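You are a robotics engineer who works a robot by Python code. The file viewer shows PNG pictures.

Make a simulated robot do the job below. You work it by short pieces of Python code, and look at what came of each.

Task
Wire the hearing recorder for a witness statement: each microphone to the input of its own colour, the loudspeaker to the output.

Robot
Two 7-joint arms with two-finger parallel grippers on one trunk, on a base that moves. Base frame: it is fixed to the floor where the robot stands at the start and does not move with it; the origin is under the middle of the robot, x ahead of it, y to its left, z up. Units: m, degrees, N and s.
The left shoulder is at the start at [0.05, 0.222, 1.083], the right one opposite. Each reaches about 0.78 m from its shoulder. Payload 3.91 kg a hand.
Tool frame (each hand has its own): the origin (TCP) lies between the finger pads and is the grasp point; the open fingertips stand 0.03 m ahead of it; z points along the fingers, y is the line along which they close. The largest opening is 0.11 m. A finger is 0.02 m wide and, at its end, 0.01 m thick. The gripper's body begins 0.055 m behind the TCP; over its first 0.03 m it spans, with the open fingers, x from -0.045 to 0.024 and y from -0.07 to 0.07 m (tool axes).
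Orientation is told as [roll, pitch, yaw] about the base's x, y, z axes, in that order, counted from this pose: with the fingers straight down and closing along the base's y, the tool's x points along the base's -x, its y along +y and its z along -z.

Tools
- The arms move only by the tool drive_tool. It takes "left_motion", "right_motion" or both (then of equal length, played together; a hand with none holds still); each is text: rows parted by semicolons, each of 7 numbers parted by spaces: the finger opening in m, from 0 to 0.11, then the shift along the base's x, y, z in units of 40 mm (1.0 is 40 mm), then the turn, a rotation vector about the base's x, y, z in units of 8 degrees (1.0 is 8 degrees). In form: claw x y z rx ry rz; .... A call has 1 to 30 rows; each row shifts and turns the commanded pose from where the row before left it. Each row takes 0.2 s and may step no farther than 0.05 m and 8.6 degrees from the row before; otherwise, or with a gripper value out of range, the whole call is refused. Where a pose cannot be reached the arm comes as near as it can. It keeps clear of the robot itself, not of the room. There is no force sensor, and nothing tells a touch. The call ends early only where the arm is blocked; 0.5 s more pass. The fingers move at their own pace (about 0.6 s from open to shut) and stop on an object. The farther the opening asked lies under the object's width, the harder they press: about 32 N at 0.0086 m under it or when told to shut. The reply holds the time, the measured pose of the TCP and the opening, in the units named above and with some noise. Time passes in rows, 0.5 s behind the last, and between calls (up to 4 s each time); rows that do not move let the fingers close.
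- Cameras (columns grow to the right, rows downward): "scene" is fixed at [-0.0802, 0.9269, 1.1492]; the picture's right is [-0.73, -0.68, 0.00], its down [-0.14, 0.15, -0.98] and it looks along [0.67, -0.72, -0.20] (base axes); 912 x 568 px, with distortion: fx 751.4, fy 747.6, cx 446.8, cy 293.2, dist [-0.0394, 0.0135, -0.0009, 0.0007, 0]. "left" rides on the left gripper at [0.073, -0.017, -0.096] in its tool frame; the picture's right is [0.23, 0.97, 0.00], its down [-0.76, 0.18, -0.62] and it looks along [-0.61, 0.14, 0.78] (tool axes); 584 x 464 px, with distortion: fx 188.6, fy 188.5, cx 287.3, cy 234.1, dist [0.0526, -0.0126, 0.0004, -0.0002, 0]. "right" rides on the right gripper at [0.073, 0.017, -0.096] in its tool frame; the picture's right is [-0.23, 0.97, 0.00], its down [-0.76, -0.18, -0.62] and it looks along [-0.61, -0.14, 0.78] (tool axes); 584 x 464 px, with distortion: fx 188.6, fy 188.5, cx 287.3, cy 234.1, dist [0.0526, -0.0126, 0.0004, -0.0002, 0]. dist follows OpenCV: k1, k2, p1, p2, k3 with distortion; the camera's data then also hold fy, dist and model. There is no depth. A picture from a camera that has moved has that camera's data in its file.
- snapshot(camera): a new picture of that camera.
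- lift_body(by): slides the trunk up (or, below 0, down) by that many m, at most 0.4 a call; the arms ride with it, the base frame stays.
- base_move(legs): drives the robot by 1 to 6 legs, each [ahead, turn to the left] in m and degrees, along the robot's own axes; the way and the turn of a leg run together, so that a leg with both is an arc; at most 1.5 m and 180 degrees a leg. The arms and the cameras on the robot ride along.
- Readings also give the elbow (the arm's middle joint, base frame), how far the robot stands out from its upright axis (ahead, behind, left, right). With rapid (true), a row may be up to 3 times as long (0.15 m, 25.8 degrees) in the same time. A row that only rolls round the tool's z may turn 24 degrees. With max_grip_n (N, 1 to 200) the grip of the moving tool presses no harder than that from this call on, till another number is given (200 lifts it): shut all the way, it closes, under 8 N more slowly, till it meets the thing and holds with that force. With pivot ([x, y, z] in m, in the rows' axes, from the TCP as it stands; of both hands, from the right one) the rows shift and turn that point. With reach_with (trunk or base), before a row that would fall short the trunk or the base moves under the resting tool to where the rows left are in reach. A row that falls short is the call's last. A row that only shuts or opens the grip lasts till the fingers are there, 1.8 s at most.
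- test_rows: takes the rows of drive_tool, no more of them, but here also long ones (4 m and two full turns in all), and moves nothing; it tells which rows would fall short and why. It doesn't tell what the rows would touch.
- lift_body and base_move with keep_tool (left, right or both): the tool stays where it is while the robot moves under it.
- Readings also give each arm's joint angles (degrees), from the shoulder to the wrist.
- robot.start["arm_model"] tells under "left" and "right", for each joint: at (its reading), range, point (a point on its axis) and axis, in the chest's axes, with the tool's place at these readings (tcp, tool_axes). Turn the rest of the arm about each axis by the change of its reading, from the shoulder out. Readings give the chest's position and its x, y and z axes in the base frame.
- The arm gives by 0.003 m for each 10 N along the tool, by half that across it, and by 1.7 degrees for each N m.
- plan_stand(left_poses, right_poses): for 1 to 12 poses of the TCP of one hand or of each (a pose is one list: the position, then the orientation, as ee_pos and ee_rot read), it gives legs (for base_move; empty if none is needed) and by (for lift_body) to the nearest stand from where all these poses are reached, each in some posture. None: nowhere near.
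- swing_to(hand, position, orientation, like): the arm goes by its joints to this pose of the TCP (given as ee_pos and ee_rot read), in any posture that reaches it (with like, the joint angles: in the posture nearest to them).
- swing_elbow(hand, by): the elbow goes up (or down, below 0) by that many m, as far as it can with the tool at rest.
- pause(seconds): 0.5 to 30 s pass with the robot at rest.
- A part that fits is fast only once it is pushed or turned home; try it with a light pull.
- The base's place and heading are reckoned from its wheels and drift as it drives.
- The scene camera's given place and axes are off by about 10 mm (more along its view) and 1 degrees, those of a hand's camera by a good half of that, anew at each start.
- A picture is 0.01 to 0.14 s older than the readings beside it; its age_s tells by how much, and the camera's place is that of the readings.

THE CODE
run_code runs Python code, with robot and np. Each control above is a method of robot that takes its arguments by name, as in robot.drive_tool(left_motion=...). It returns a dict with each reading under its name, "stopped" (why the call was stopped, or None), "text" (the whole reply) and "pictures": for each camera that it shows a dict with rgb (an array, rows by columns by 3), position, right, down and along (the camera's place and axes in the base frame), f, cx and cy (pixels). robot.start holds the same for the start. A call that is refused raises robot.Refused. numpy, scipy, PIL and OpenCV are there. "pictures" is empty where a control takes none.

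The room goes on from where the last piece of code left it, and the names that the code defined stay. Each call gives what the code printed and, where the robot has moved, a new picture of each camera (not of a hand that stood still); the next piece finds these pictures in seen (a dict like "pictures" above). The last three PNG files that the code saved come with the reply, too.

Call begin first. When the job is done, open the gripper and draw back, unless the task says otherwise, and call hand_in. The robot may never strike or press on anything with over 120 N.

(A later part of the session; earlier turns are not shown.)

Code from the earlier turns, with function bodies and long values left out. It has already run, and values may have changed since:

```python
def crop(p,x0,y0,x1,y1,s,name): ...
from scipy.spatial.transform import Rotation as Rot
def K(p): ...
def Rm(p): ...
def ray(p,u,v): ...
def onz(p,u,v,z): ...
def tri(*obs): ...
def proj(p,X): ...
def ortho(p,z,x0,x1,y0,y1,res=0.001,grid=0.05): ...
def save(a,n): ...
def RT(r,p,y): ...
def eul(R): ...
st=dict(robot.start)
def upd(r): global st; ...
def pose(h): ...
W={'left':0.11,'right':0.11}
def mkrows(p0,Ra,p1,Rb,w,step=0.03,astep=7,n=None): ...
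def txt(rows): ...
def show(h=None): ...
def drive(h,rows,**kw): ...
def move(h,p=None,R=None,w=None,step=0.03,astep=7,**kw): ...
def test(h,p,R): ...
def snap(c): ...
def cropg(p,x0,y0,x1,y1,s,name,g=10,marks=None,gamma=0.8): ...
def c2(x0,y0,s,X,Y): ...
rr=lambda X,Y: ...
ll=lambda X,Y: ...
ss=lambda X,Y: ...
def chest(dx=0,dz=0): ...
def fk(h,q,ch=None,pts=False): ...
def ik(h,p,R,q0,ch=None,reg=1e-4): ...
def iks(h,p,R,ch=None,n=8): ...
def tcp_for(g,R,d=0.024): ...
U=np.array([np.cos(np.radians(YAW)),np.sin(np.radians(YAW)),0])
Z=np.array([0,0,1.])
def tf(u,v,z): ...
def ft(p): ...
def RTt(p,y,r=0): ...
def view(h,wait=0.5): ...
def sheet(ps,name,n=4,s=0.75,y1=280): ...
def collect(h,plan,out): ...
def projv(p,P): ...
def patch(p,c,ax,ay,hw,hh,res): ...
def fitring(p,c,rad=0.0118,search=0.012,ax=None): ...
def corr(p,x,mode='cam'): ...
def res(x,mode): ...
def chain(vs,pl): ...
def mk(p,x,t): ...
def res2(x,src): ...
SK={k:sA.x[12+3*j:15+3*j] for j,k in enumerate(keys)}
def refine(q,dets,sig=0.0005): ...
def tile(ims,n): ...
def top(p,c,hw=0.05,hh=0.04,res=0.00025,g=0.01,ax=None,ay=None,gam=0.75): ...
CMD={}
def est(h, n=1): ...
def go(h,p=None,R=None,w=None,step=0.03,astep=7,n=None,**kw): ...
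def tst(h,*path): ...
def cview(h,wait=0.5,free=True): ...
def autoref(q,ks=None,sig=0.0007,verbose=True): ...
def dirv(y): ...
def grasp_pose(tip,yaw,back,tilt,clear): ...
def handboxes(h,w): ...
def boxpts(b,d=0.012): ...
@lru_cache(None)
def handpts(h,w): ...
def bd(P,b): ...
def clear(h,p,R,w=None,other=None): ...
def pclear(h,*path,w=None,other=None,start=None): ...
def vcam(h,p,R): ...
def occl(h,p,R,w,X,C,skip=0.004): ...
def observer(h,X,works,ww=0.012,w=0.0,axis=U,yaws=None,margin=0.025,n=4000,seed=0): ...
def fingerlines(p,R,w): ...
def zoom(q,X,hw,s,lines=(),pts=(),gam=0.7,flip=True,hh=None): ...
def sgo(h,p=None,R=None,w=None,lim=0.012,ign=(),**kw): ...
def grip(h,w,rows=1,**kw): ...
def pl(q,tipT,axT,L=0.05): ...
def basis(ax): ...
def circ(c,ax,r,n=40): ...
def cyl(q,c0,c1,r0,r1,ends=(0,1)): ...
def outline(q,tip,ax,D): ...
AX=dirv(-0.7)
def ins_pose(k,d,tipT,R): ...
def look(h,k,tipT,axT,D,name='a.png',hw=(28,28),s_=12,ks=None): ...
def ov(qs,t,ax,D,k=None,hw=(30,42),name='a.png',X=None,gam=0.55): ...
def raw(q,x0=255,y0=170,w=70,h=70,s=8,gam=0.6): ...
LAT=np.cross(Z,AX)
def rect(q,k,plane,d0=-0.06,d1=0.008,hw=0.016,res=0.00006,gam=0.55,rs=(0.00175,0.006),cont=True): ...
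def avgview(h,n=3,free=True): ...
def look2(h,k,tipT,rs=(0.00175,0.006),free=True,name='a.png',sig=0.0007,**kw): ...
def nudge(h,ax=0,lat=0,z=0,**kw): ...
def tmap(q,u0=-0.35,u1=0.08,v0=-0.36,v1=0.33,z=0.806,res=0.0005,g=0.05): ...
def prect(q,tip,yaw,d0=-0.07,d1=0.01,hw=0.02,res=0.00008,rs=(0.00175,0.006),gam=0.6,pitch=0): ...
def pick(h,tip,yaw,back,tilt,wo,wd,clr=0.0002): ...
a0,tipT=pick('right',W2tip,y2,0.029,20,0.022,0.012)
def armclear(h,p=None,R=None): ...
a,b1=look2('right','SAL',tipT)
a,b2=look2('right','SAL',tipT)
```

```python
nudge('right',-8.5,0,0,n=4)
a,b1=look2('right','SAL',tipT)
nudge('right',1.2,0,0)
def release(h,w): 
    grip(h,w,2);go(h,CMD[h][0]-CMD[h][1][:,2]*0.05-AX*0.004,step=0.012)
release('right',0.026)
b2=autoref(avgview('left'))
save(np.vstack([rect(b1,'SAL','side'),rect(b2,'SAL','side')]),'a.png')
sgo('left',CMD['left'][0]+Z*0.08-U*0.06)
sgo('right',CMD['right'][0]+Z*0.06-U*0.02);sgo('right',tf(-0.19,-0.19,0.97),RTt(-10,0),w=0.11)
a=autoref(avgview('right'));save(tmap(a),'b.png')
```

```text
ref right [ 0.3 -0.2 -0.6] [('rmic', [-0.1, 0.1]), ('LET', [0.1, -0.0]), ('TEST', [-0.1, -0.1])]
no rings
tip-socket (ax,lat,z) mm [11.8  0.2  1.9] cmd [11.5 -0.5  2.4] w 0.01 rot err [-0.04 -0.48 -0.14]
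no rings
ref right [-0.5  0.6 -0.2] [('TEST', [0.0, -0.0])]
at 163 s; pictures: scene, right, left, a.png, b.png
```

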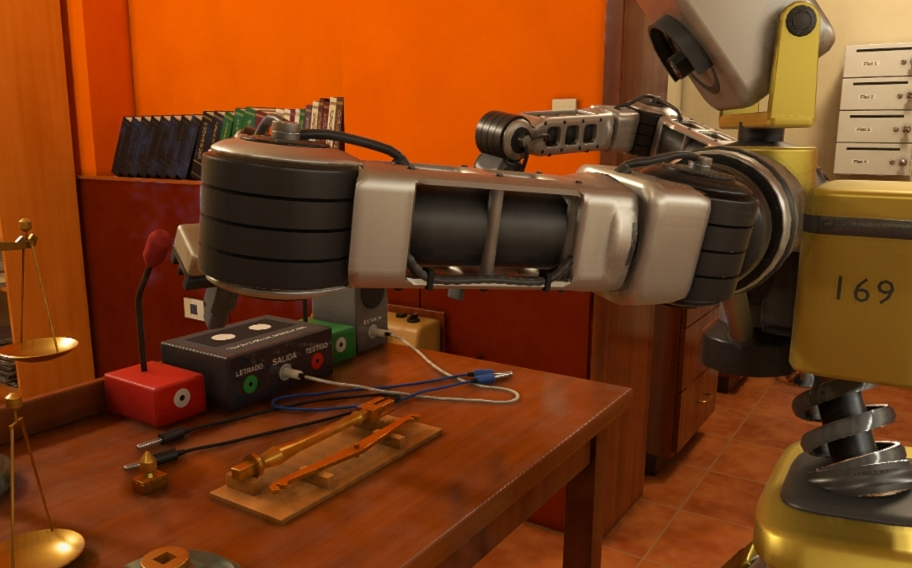

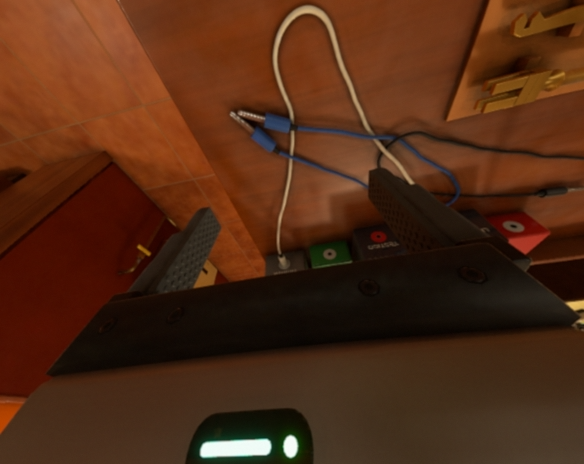

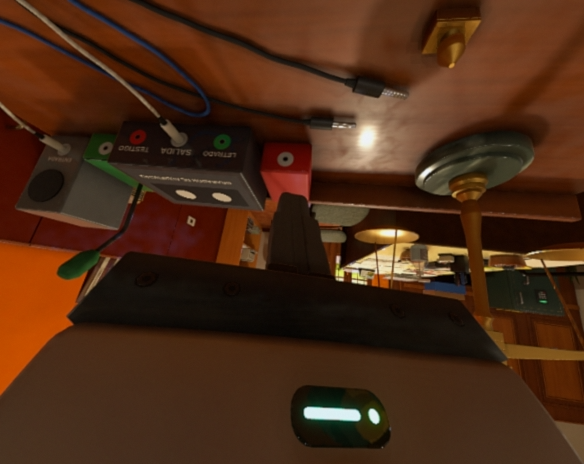

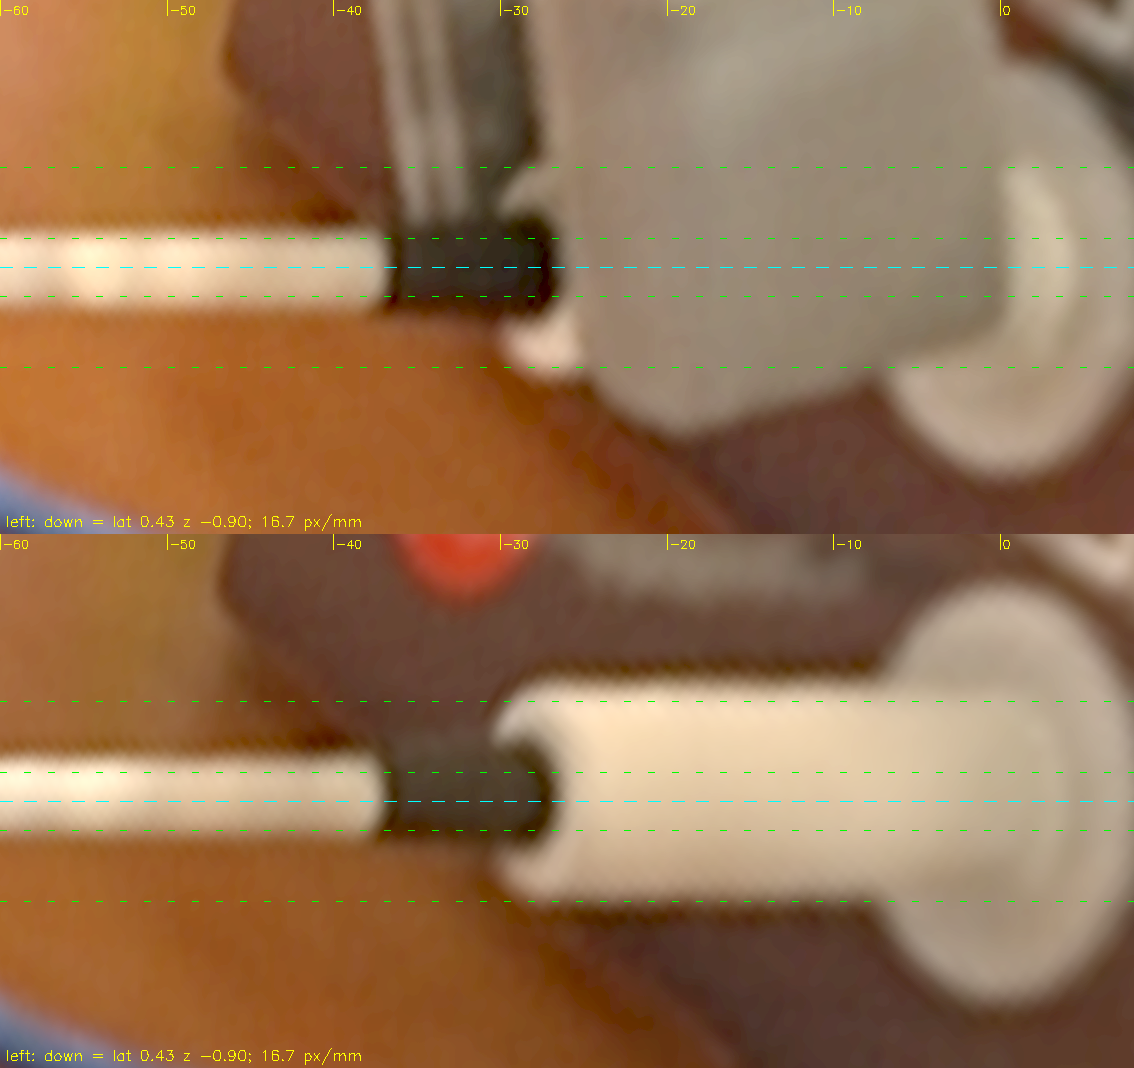

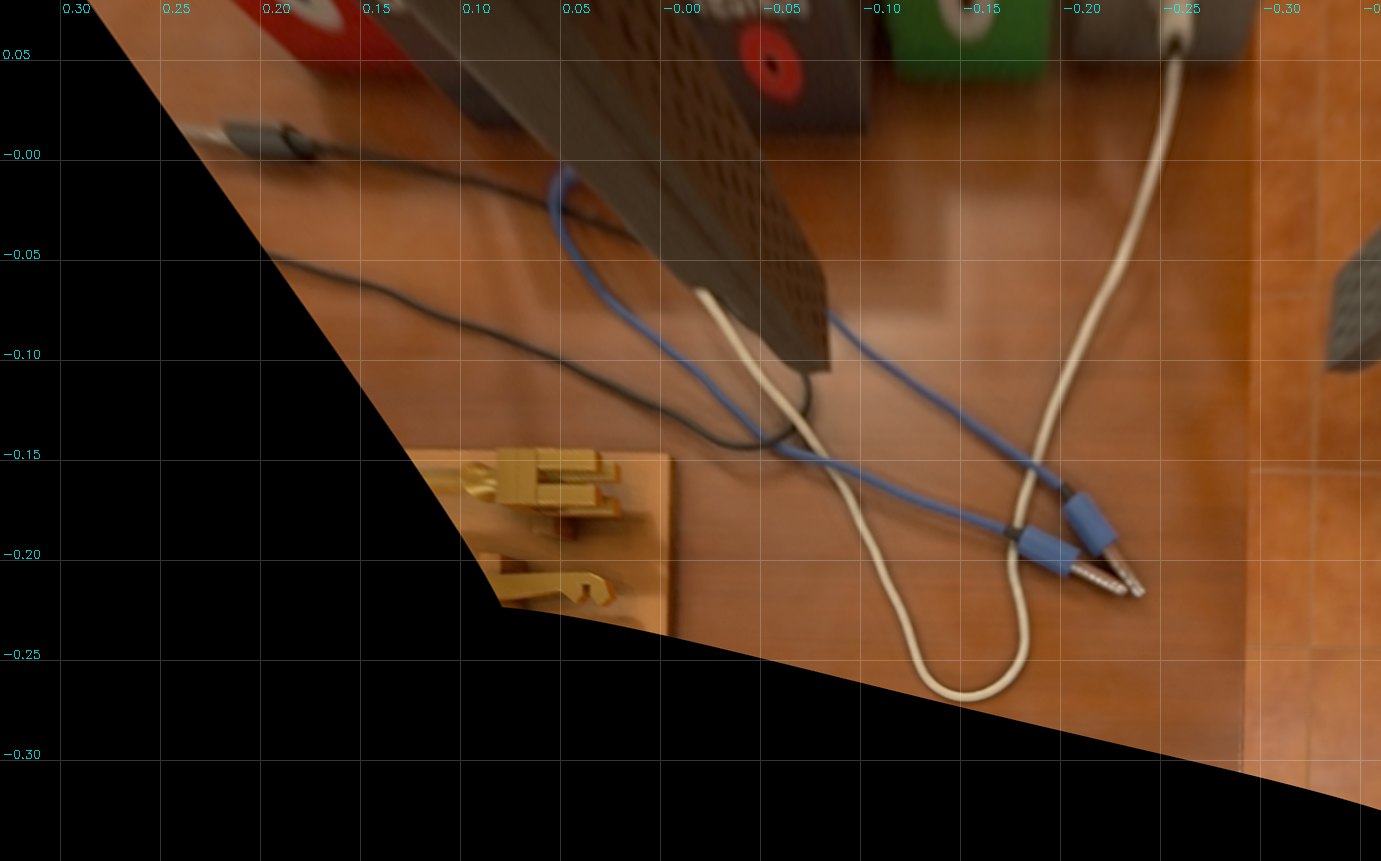

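```python
aov=a
B1tip=tf(-0.217,-0.239,0.81);yb=-147
pg,Rg=grasp_pose(B1tip,yb,0.045,22,0.0002)
Rmid=RTt(-15,-75)
pm=tf(-0.17,-0.21,0.92)
tst('right',(pm,Rmid),(pg+Z*0.06,Rg),(pg,Rg))
sgo('right',pm,Rmid,w=0.05);a1=cview('right')
sgo('right',pg+Z*0.05,Rg);a2=avgview('right');show('right')
c=tf(-0.195,-0.21,0.81)
save(tile([top(q,c,0.055,0.055,0.00025) for q in (aov,a1,a2)],3),'a.png')
```

```text
right 20 every row is in reach
right [0.5987, 0.1154, 0.8842] [-0.5, -22.1, -137.2] w 0.0499 q [103.1, 23.5, -113.8, 82.7, -66.8, 94.1, 20.9] elb [0.516, -0.0798, 1.1382]
at 169 s; pictures: scene, right, a.png
```

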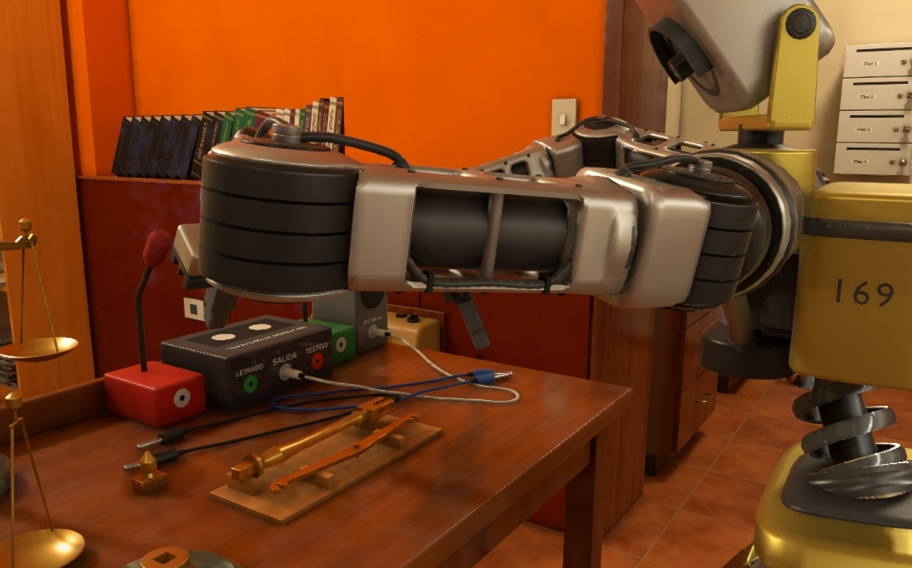

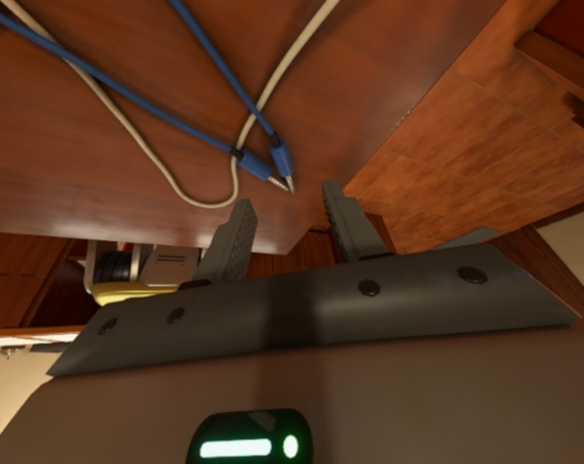

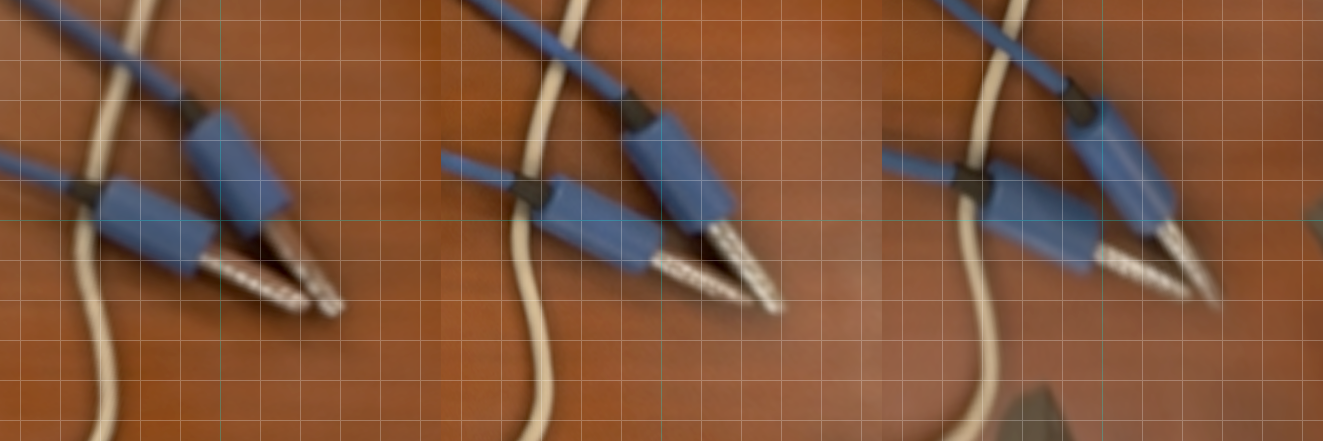

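```python
B1tip=tf(-0.2175,-0.2395,0.81);yb=-144.3
lf=np.cross(Z,dirv(yb));w=0.05
p1,Rg=grasp_pose(B1tip+lf*(w/2-0.0088),yb,0.060,22,0.003)
p2,_=grasp_pose(B1tip+lf*(w/2-0.0088+0.005),yb,0.052,22,0.001)
p3,_=grasp_pose(B1tip+lf*(w/2-0.0088+0.015),yb,0.043,22,0.001)
sgo('right',p1+Z*0.02,Rg,step=0.015,ign=('table',))
go('right',p1,step=0.005);a1=avgview('right')
go('right',p2,step=0.003);go('right',p3,step=0.003);a2=avgview('right')
save(tile([top(q,c,0.055,0.055,0.0002) for q in (a1,a2)],2),'a.png')
```

```text
at 175 s; pictures: scene, right, a.png
```

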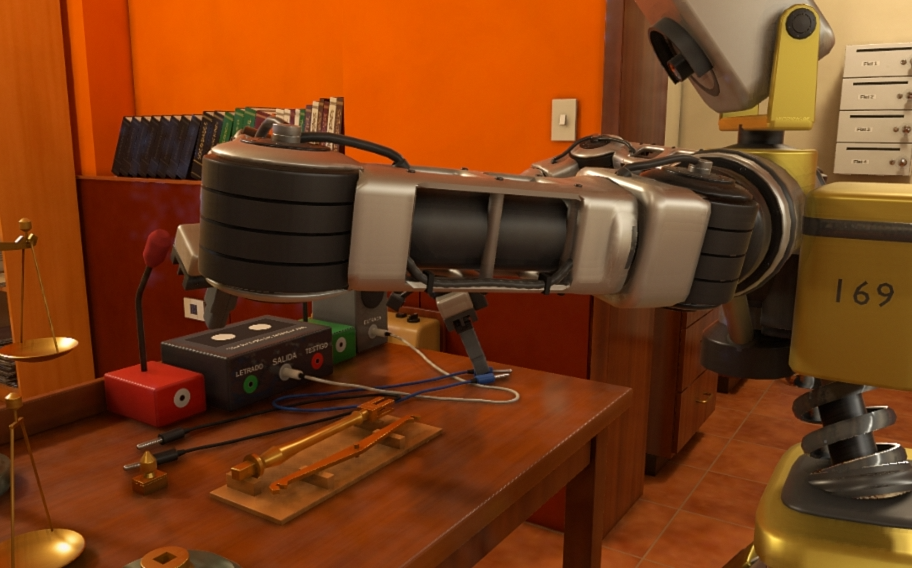

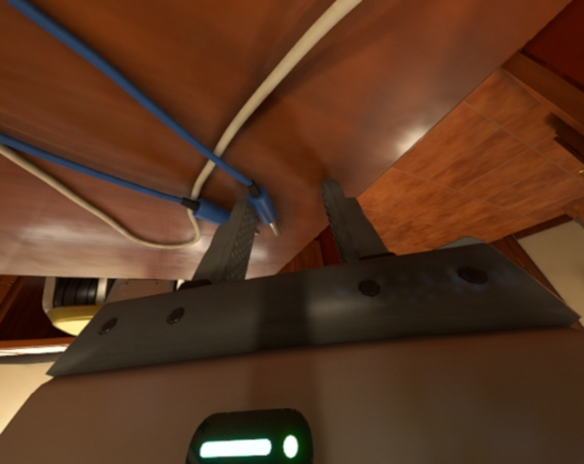

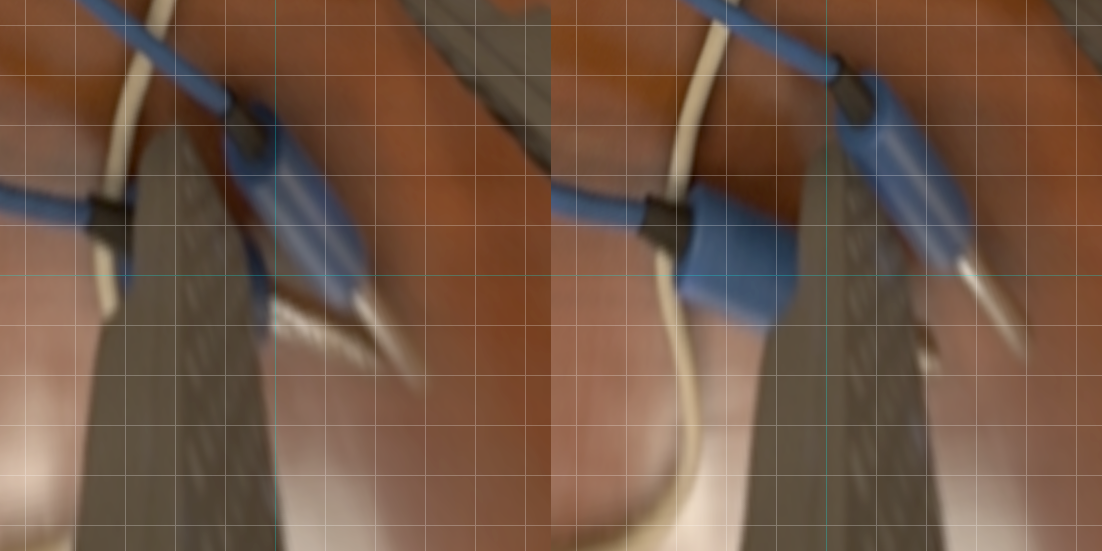

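```python
B1tip=tf(-0.2124,-0.2508,0.81);yb=-145
pg,Rg=grasp_pose(B1tip,yb,0.044,22,0.0008)
p0,Ra=CMD['right'];rows=mkrows(p0,Ra,pg,Rg,0.05,n=6)
for r_,w_ in zip(rows,np.linspace(0.046,0.022,6)): r_[0]=w_
drive('right',rows);CMD['right']=(pg,Rg);W['right']=0.022
a=avgview('right')
RB=(0.0032,0.0075)
save(prect(a,B1tip,yb,d0=-0.08,rs=RB),'a.png');print(a['T']-pg)
```

```text
[-0.0008 -0.     -0.0001]
at 177 s; pictures: scene, right, a.png
```

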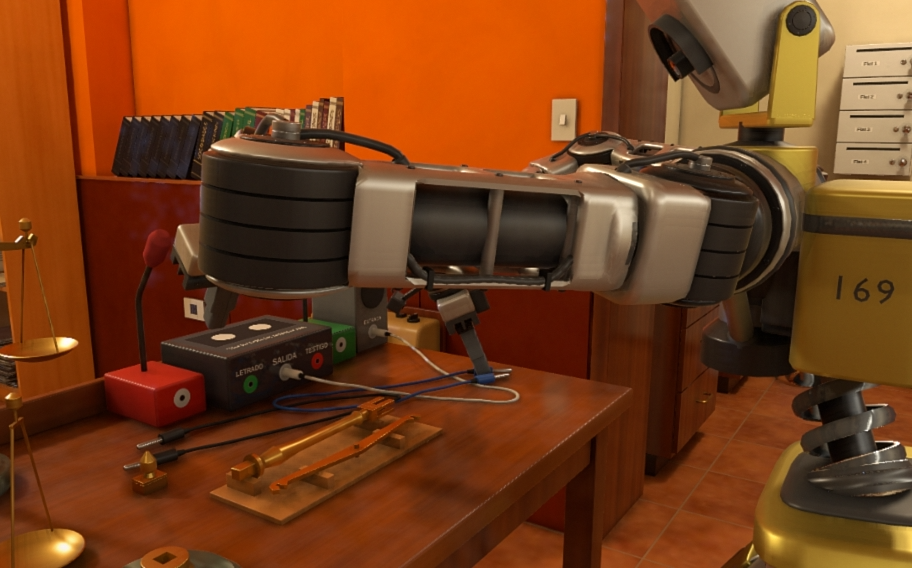

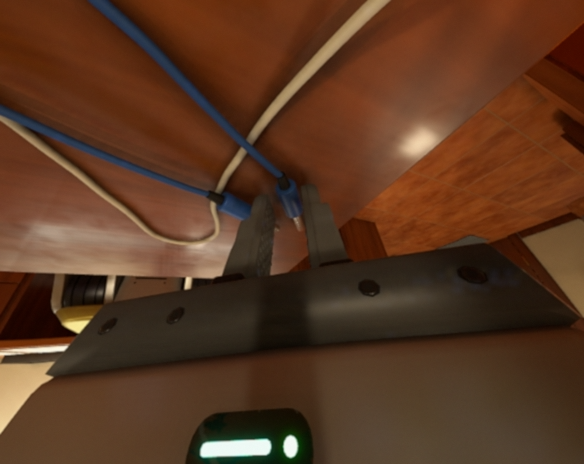

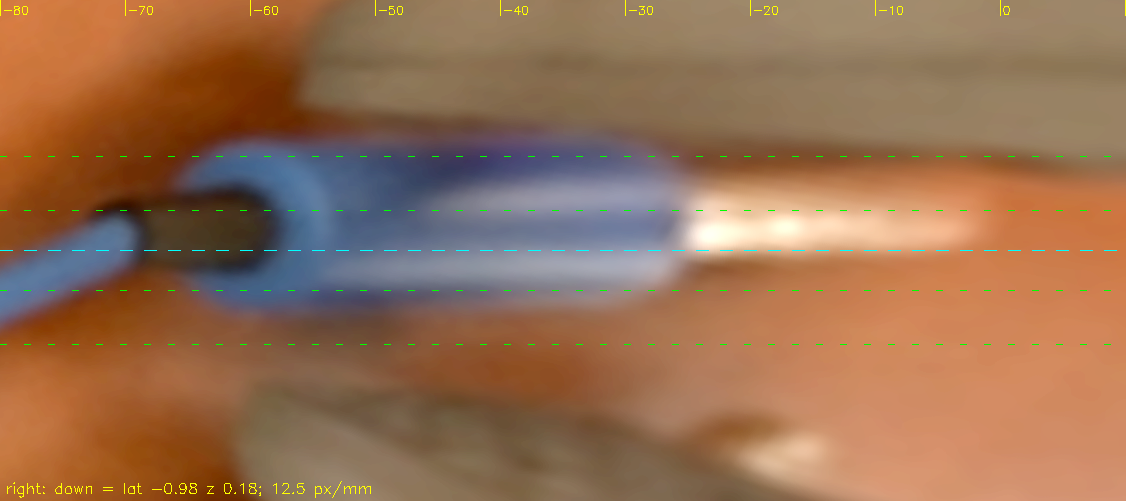

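```python
B1tip=B1tip+np.cross(Z,dirv(yb))*0.002-dirv(yb)*0.0005;B1tip[2]=0.8094;yb=-144.3
pg,Rg=grasp_pose(B1tip,yb,0.045,22,0.0004)
go('right',pg,Rg,n=2);grip('right',0.016);grip('right',0.0,2)
a0=avgview('right');print(st['right_width'])
tipT=a0['Rc'].T@(B1tip-a0['T']);print(tipT);tipT[1]=0.0002
go('right',pg+Z*0.045,step=0.01)
a=avgview('right');save(np.hstack([raw(a0),raw(a)]),'a.png')
Ri=RTt(-22,-0.7)
def tool_at(F,yaw,tilt): R=RTt(-tilt,yaw);return np.array(F)-0.03*R[:,2],R
path=[tool_at(tf(-0.15,-0.205,0.86),-100,22),tool_at(tf(-0.11,-0.18,0.86),-50,22),(ins_pose('gmic',-0.03,tipT,Ri)+Z*0.02,Ri),(ins_pose('gmic',-0.005,tipT,Ri),Ri)]
tst('right',*path,(ins_pose('gmic',0.04,tipT,Ri),Ri));pclear('right',*path,(ins_pose('gmic',0.03,tipT,Ri),Ri),w=0.014)
works=[(ins_pose('gmic',d,tipT,Ri),Ri) for d in(-0.004,-0.03,0.03)]
for sd in range(4): observer('left',SK['gmic']-AX*0.004,works,seed=sd,margin=0.02)
```

```text
0.012
[-0.0418  0.0005  0.0439]
right 20 every row is in reach
right clear {'gmic': 0.0038, 'spk': 0.0121, 'gneck': 0.0173, 'table': 0.0236}
obs left [ 0.0431 -0.0142  0.9413] [ -0.     -59.5128 -26.5087] px/mm 1.4 [135.1587  47.5923] [59.0189 24.0142] 0.23048579178990636
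obs left [ 0.1131 -0.0608  0.9758] [ -0.     -45.1556 -59.7095] px/mm 1.09 [173.4716  47.2633] [90.5497 39.8593] 0.24711736537632464
obs left [0.0019 0.0156 0.9231] [  0.     -59.1815  -9.0634] px/mm 1.26 [86.3764 64.5541] [48.1283 18.0646] 0.24625825987805117
obs left [0.0358 0.0283 0.9206] [ -0.     -59.2498 -18.4765] px/mm 1.38 [66.8896 61.3822] [59.8434 17.1314] 0.25011070309041405
at 181 s; pictures: scene, right, a.png
```

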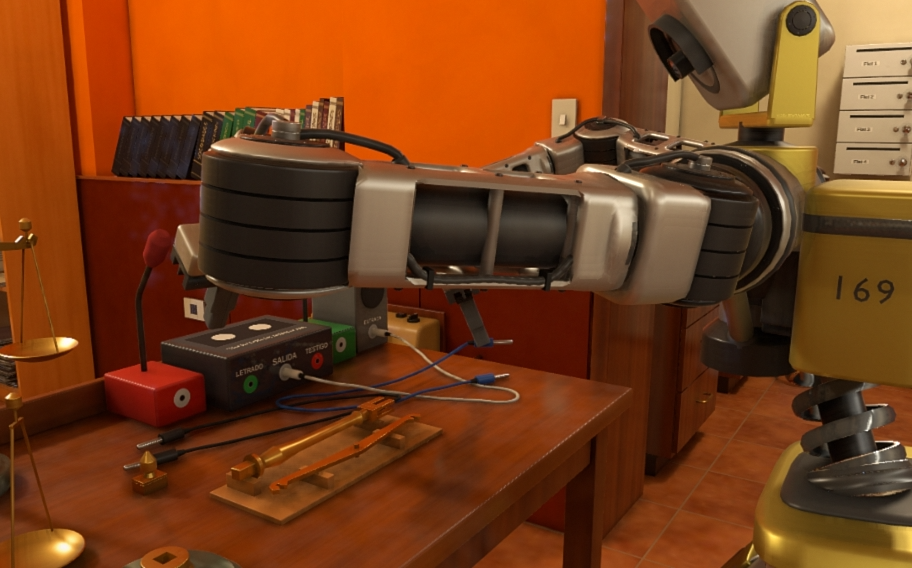

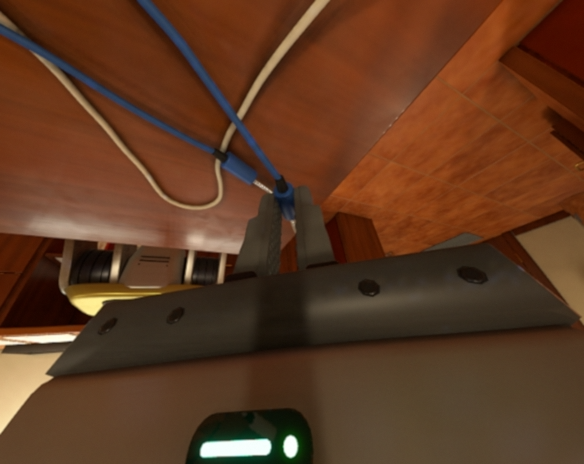

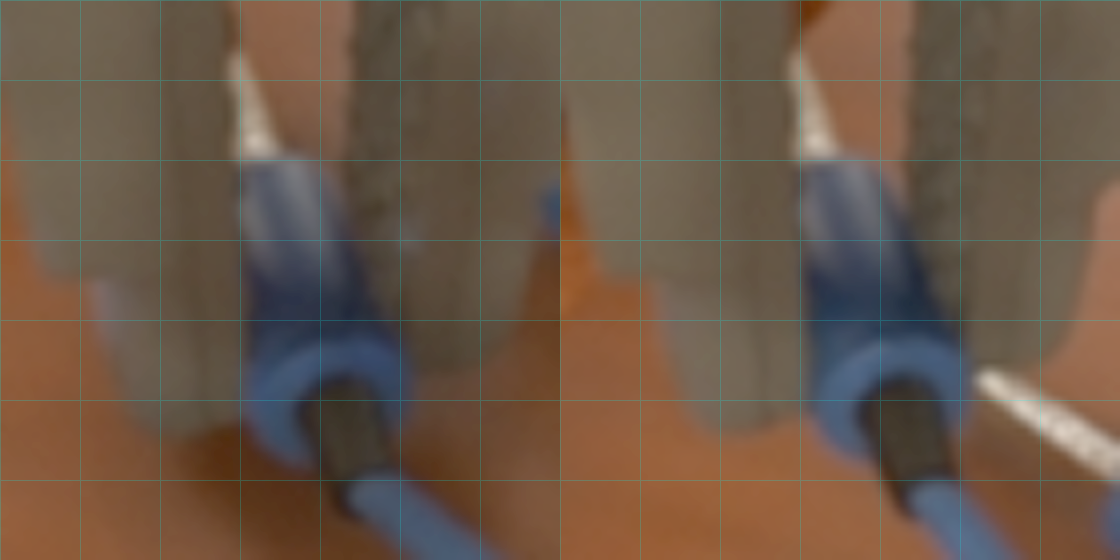

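```python
for p,R in path[:3]: sgo('right',p,R,step=0.012,astep=5)
a=avgview('right');save(np.hstack([raw(a0),raw(a)]),'a.png');show('right')
```

```text
right [0.7143, 0.1901, 0.8779] [-0.5, -22.2, 9.0] w 0.012 q [100.6, 21.7, -111.6, 82.8, -98.8, 64.0, -113.9] elb [0.52, -0.0666, 1.1288]
at 189 s; pictures: scene, right, a.png
```

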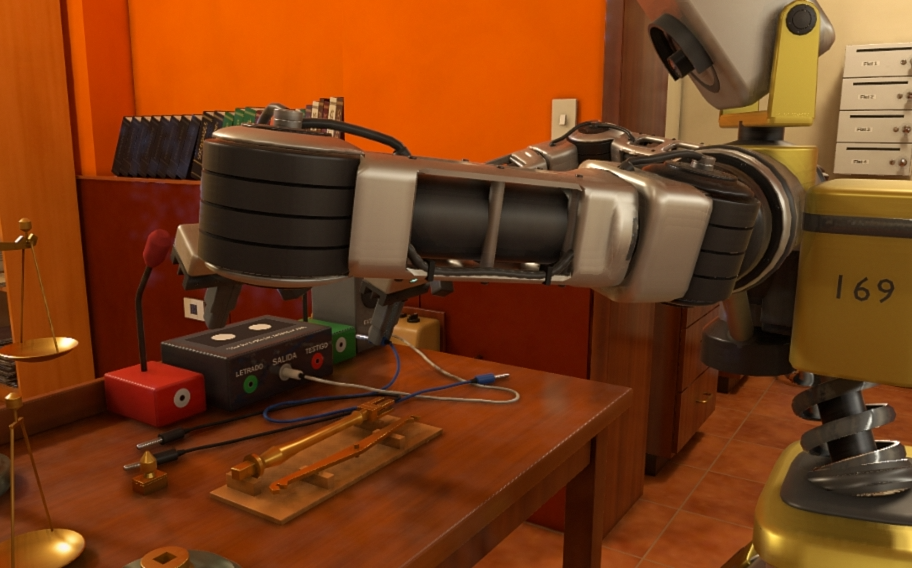

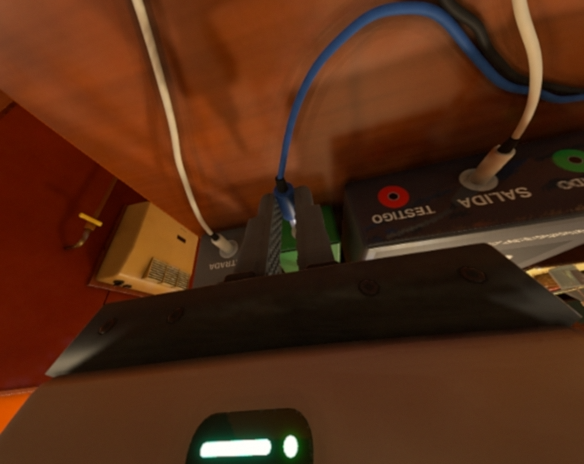

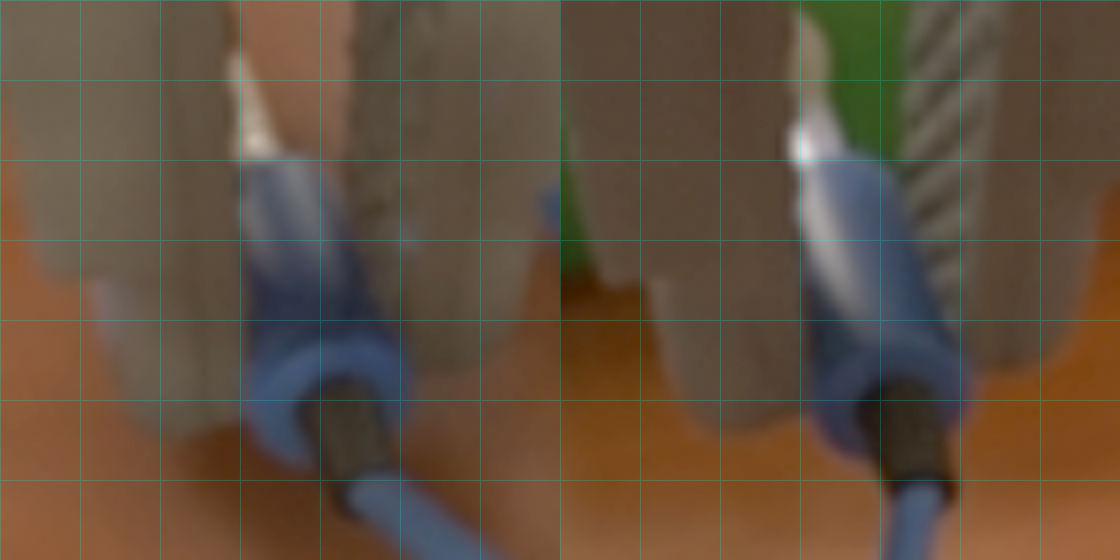

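```python
po,Ro=tf(0.03,-0.005,0.935),RTt(-55,-28)
print(projv(vcam('left',po,Ro),SK['gmic']),[{k:round(float(v),3) for k,v in clear('left',po,Ro,0.0,wk).items() if v<0.05} for wk in works])
sgo('right',ins_pose('gmic',-0.004,tipT,Ri)+Z*0.002,Ri,step=0.008)
sgo('left',tf(-0.03,0.04,0.97),RTt(-48,-25),step=0.02,lim=0.02);sgo('left',po,Ro,step=0.02,lim=0.02)
RB=(0.0032,0.007)
KW=dict(rs=RB,d0=-0.078,d1=0.008,res=0.00007)
a,b=look2('right','gmic',tipT,**KW)
```

```text
[158.5543  91.5512] [{'rec': 0.039, 'hand': 0.033}, {'rec': 0.039, 'hand': 0.035}, {'rec': 0.039, 'hand': 0.039}]
ref right [ 0.1 -0.2 -0.1] [('TEST', [-0.0, 0.0])]
ref left [-0.  -0.5  0.4] [('TEST', [-0.0, 0.0])]
tip-socket (ax,lat,z) mm [-4.5 -1.6  2.4] cmd [-4. -0.  2.] w 0.012 rot err [-0.36 -0.27 -0.22]
at 195 s; pictures: scene, right, left, a.png
```

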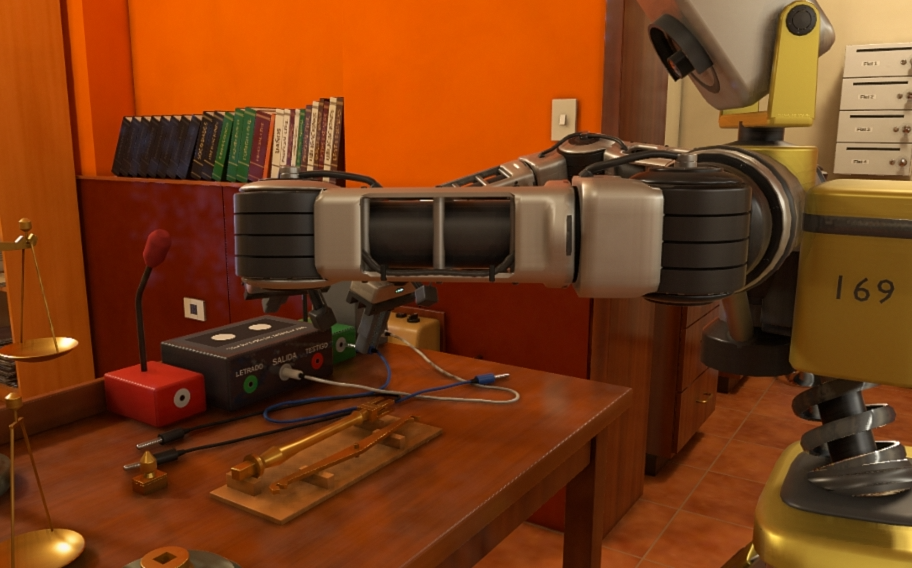

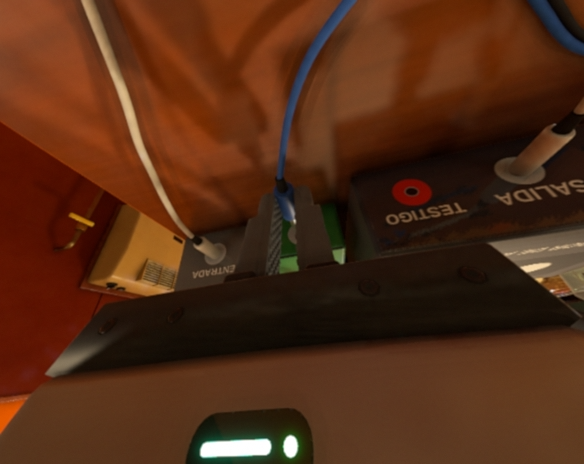

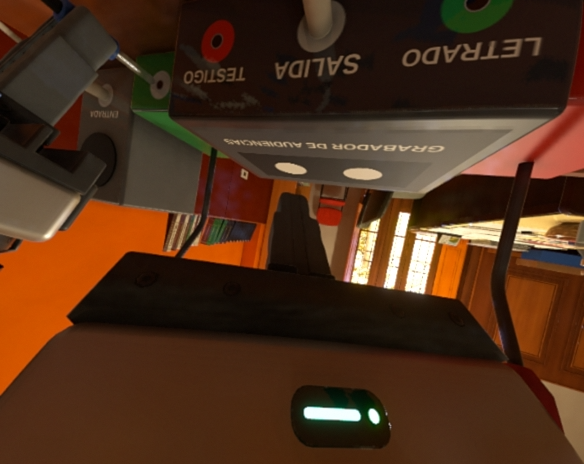

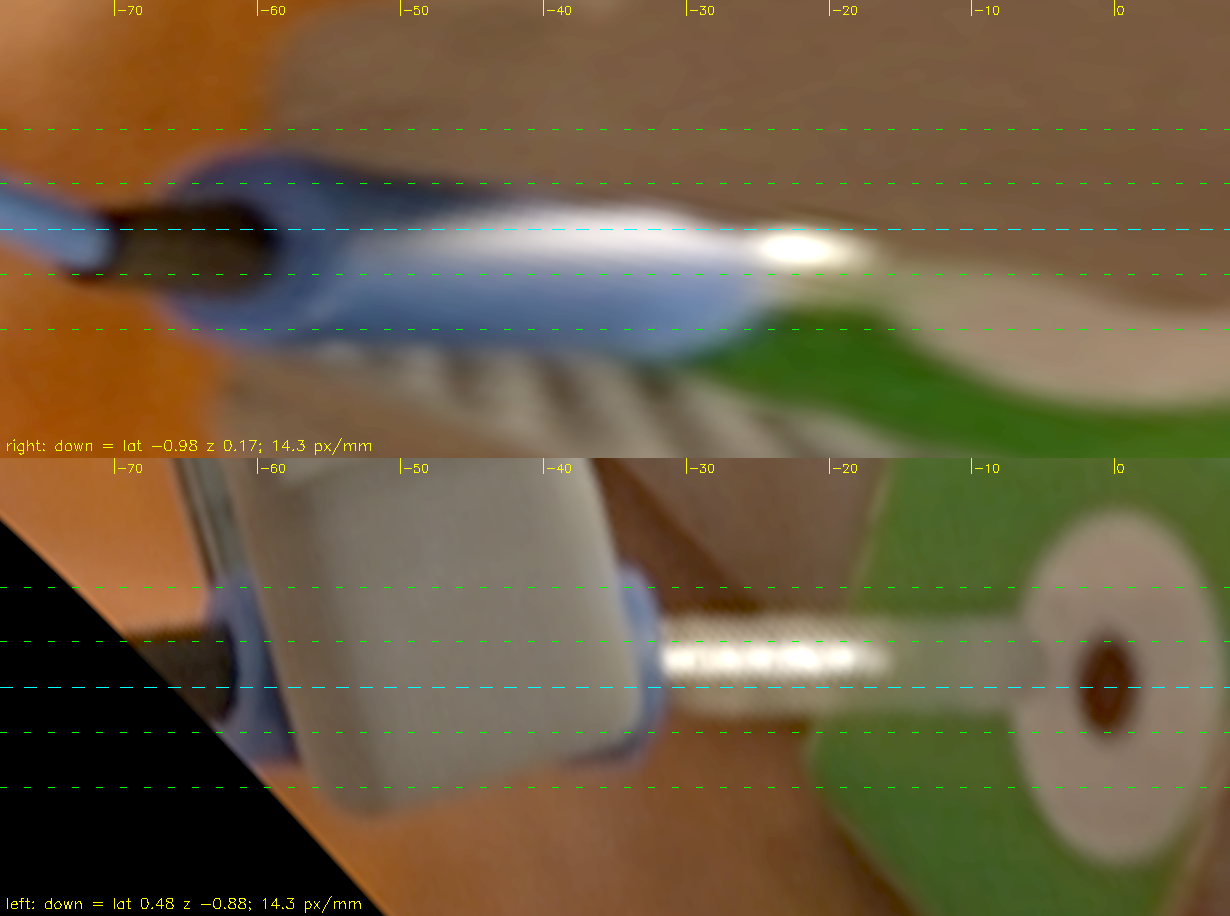

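```python
def turn(h,tipT,yaw=0,pitch=0,ax=0,lat=0,z=0,**kw):
    # pitch>0 raises the pin's end
    p,R=CMD[h];t=p+R@tipT;R2=Rot.from_rotvec(np.radians(yaw*Z-pitch*LAT)).as_matrix()@R
    return go(h,t+(AX*ax+LAT*lat+Z*z)*1e-3-R2@tipT,R2,**kw)
turn('right',tipT,yaw=1.3,ax=2.5,lat=2.3,z=-0.65,n=2)
a,b=look2('right','gmic',tipT,**KW)
```

```text
ref right [ 0.3 -0.5 -0. ] [('TEST', [-0.0, 0.0])]
ref left [-0.1 -0.5  0.4] [('TEST', [-0.0, 0.0])]
tip-socket (ax,lat,z) mm [-1.6  0.8  1.7] cmd [-1.5  2.3  1.3] w 0.012 rot err [-0.29 -0.16 -0.29]
at 196 s; pictures: scene, a.png
```

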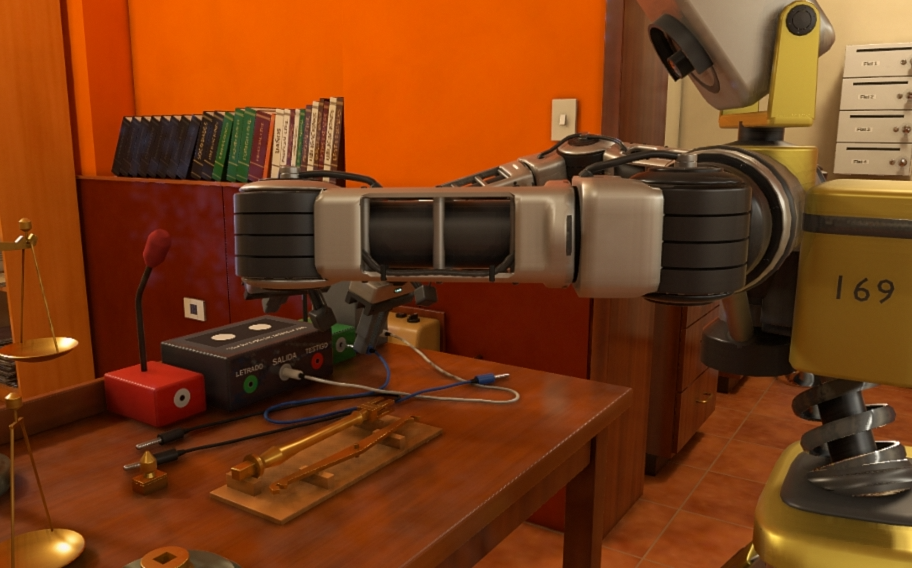

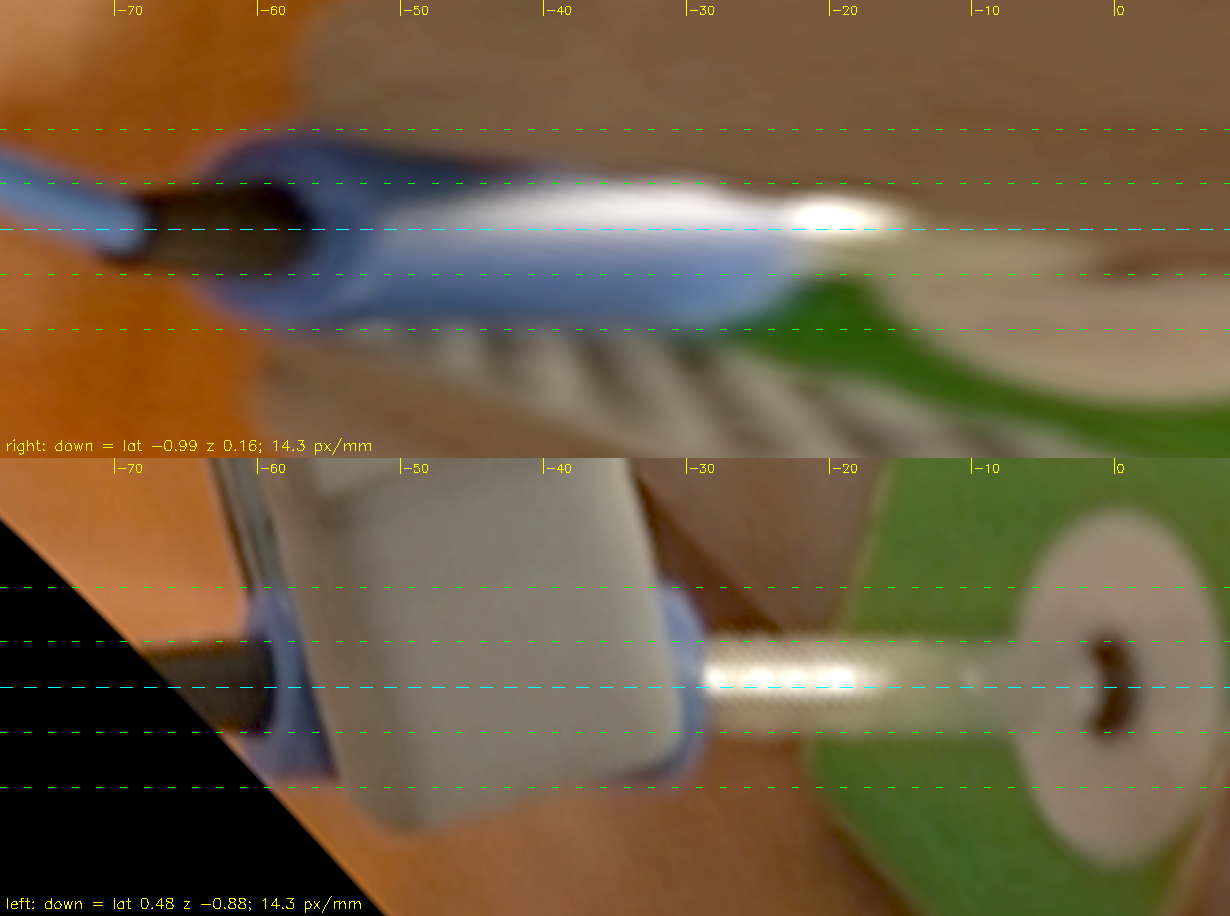

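```python
nudge('right',12,0.1,-0.2,n=7)
a,b=look2('right','gmic',tipT,**KW)
```

```text
ref right [ 0.4 -0.   0.4] [('TEST', [0.0, 0.0])]
ref left [-0.  -0.5  0.4] [('TEST', [-0.0, 0.0])]
tip-socket (ax,lat,z) mm [10.   0.8  2. ] cmd [10.5  2.4  1.1] w 0.012 rot err [-0.33 -0.09 -0.25]
at 199 s; pictures: scene, right, a.png
```

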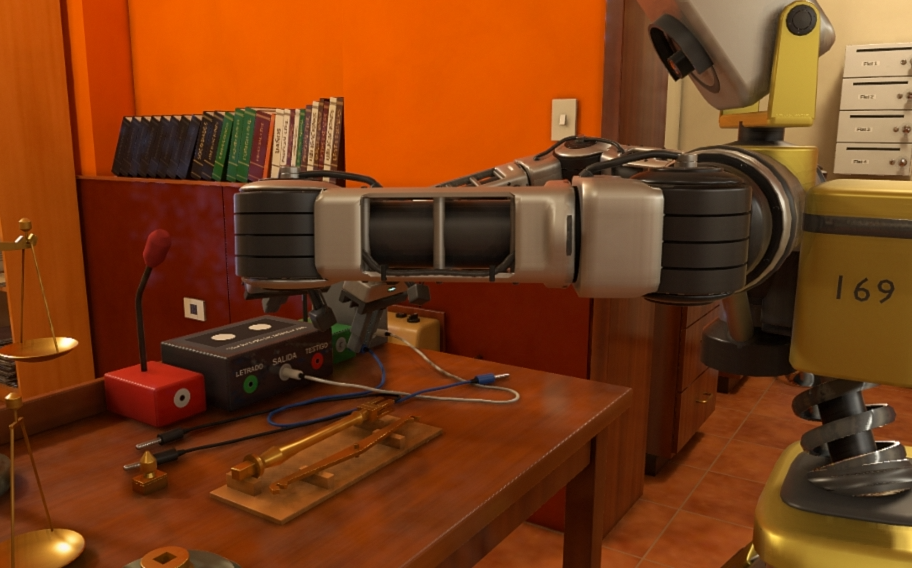

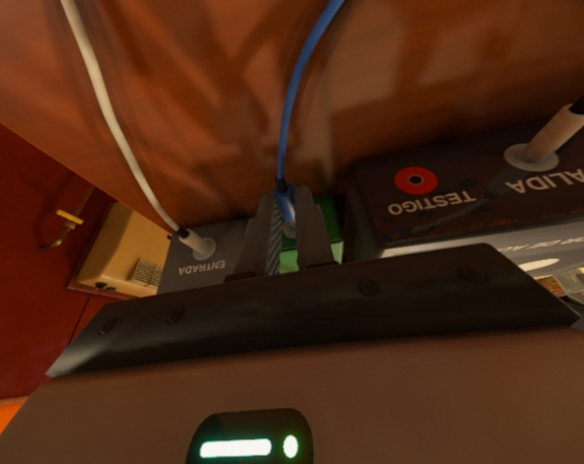

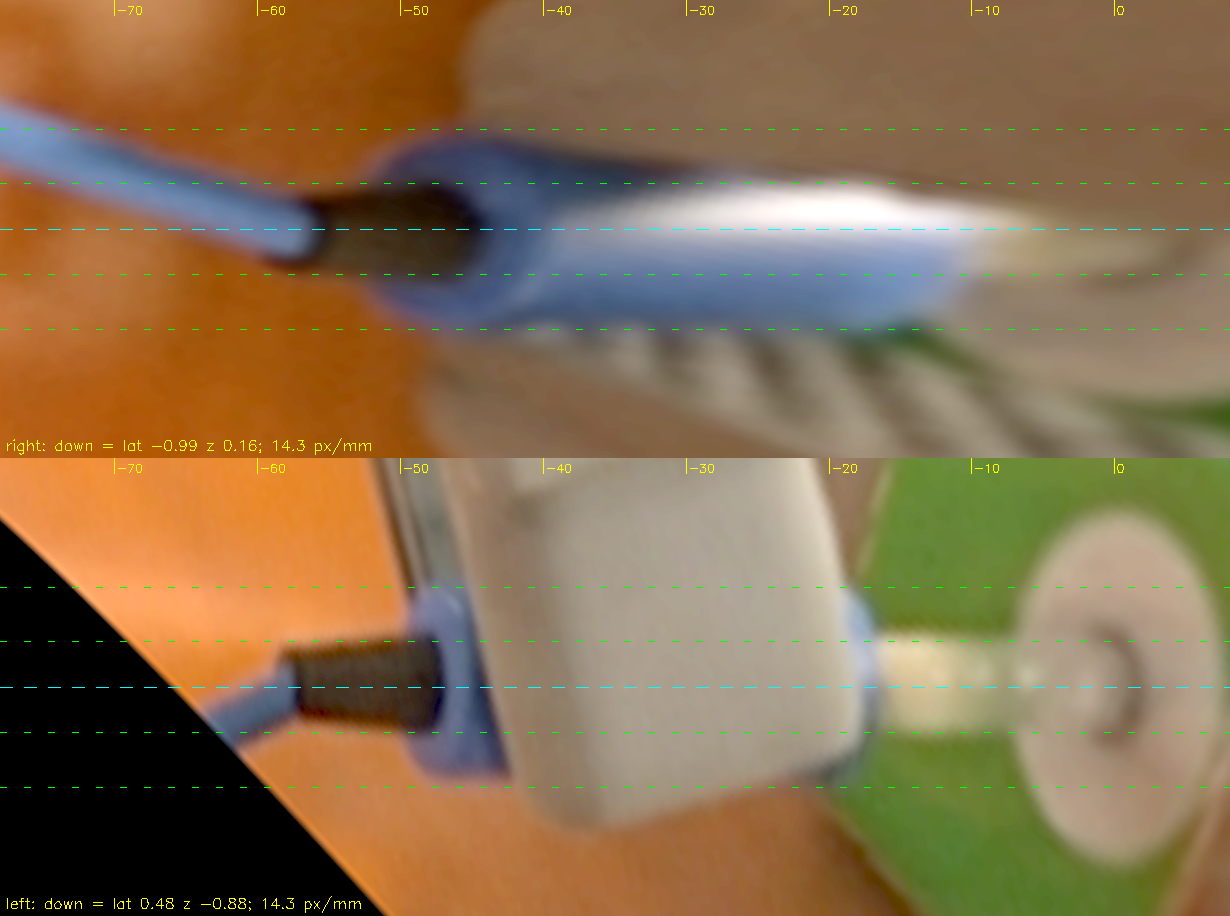

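```python
nudge('right',21,0,-0.4,n=12)
a,b1=look2('right','gmic',tipT,**KW)
nudge('right',4,0,0,n=3)
a,b2=look2('right','gmic',tipT,**KW)
save(np.vstack([rect(b1,'gmic','side',**KW),rect(b2,'gmic','side',**KW)]),'a.png')
```

```text
pose error right [-0.0036 -0.0015  0.0026] 0.8373559180868461
ref right [-0.7 -0.1 -0.7] [('TEST', [-0.0, -0.0])]
ref left [ 0.2 -0.4  0.6] [('TEST', [-0.0, 0.0])]
tip-socket (ax,lat,z) mm [28.5  1.2  1. ] cmd [31.5  2.4  0.8] w 0.012 rot err [-0.35  0.31 -0.45]
pose error right [-0.0047 -0.0023  0.001 ] 0.7674191588034914
ref right [-0.6  0.4 -0.1] [('TEST', [0.0, -0.0])]
ref left [ 0.4 -0.2  0.6] [('TEST', [-0.0, 0.0])]
tip-socket (ax,lat,z) mm [30.6  1.3  0.9] cmd [35.5  2.4  0.8] w 0.012 rot err [-0.38  0.42 -0.38]
at 205 s; pictures: scene, right, a.png
```

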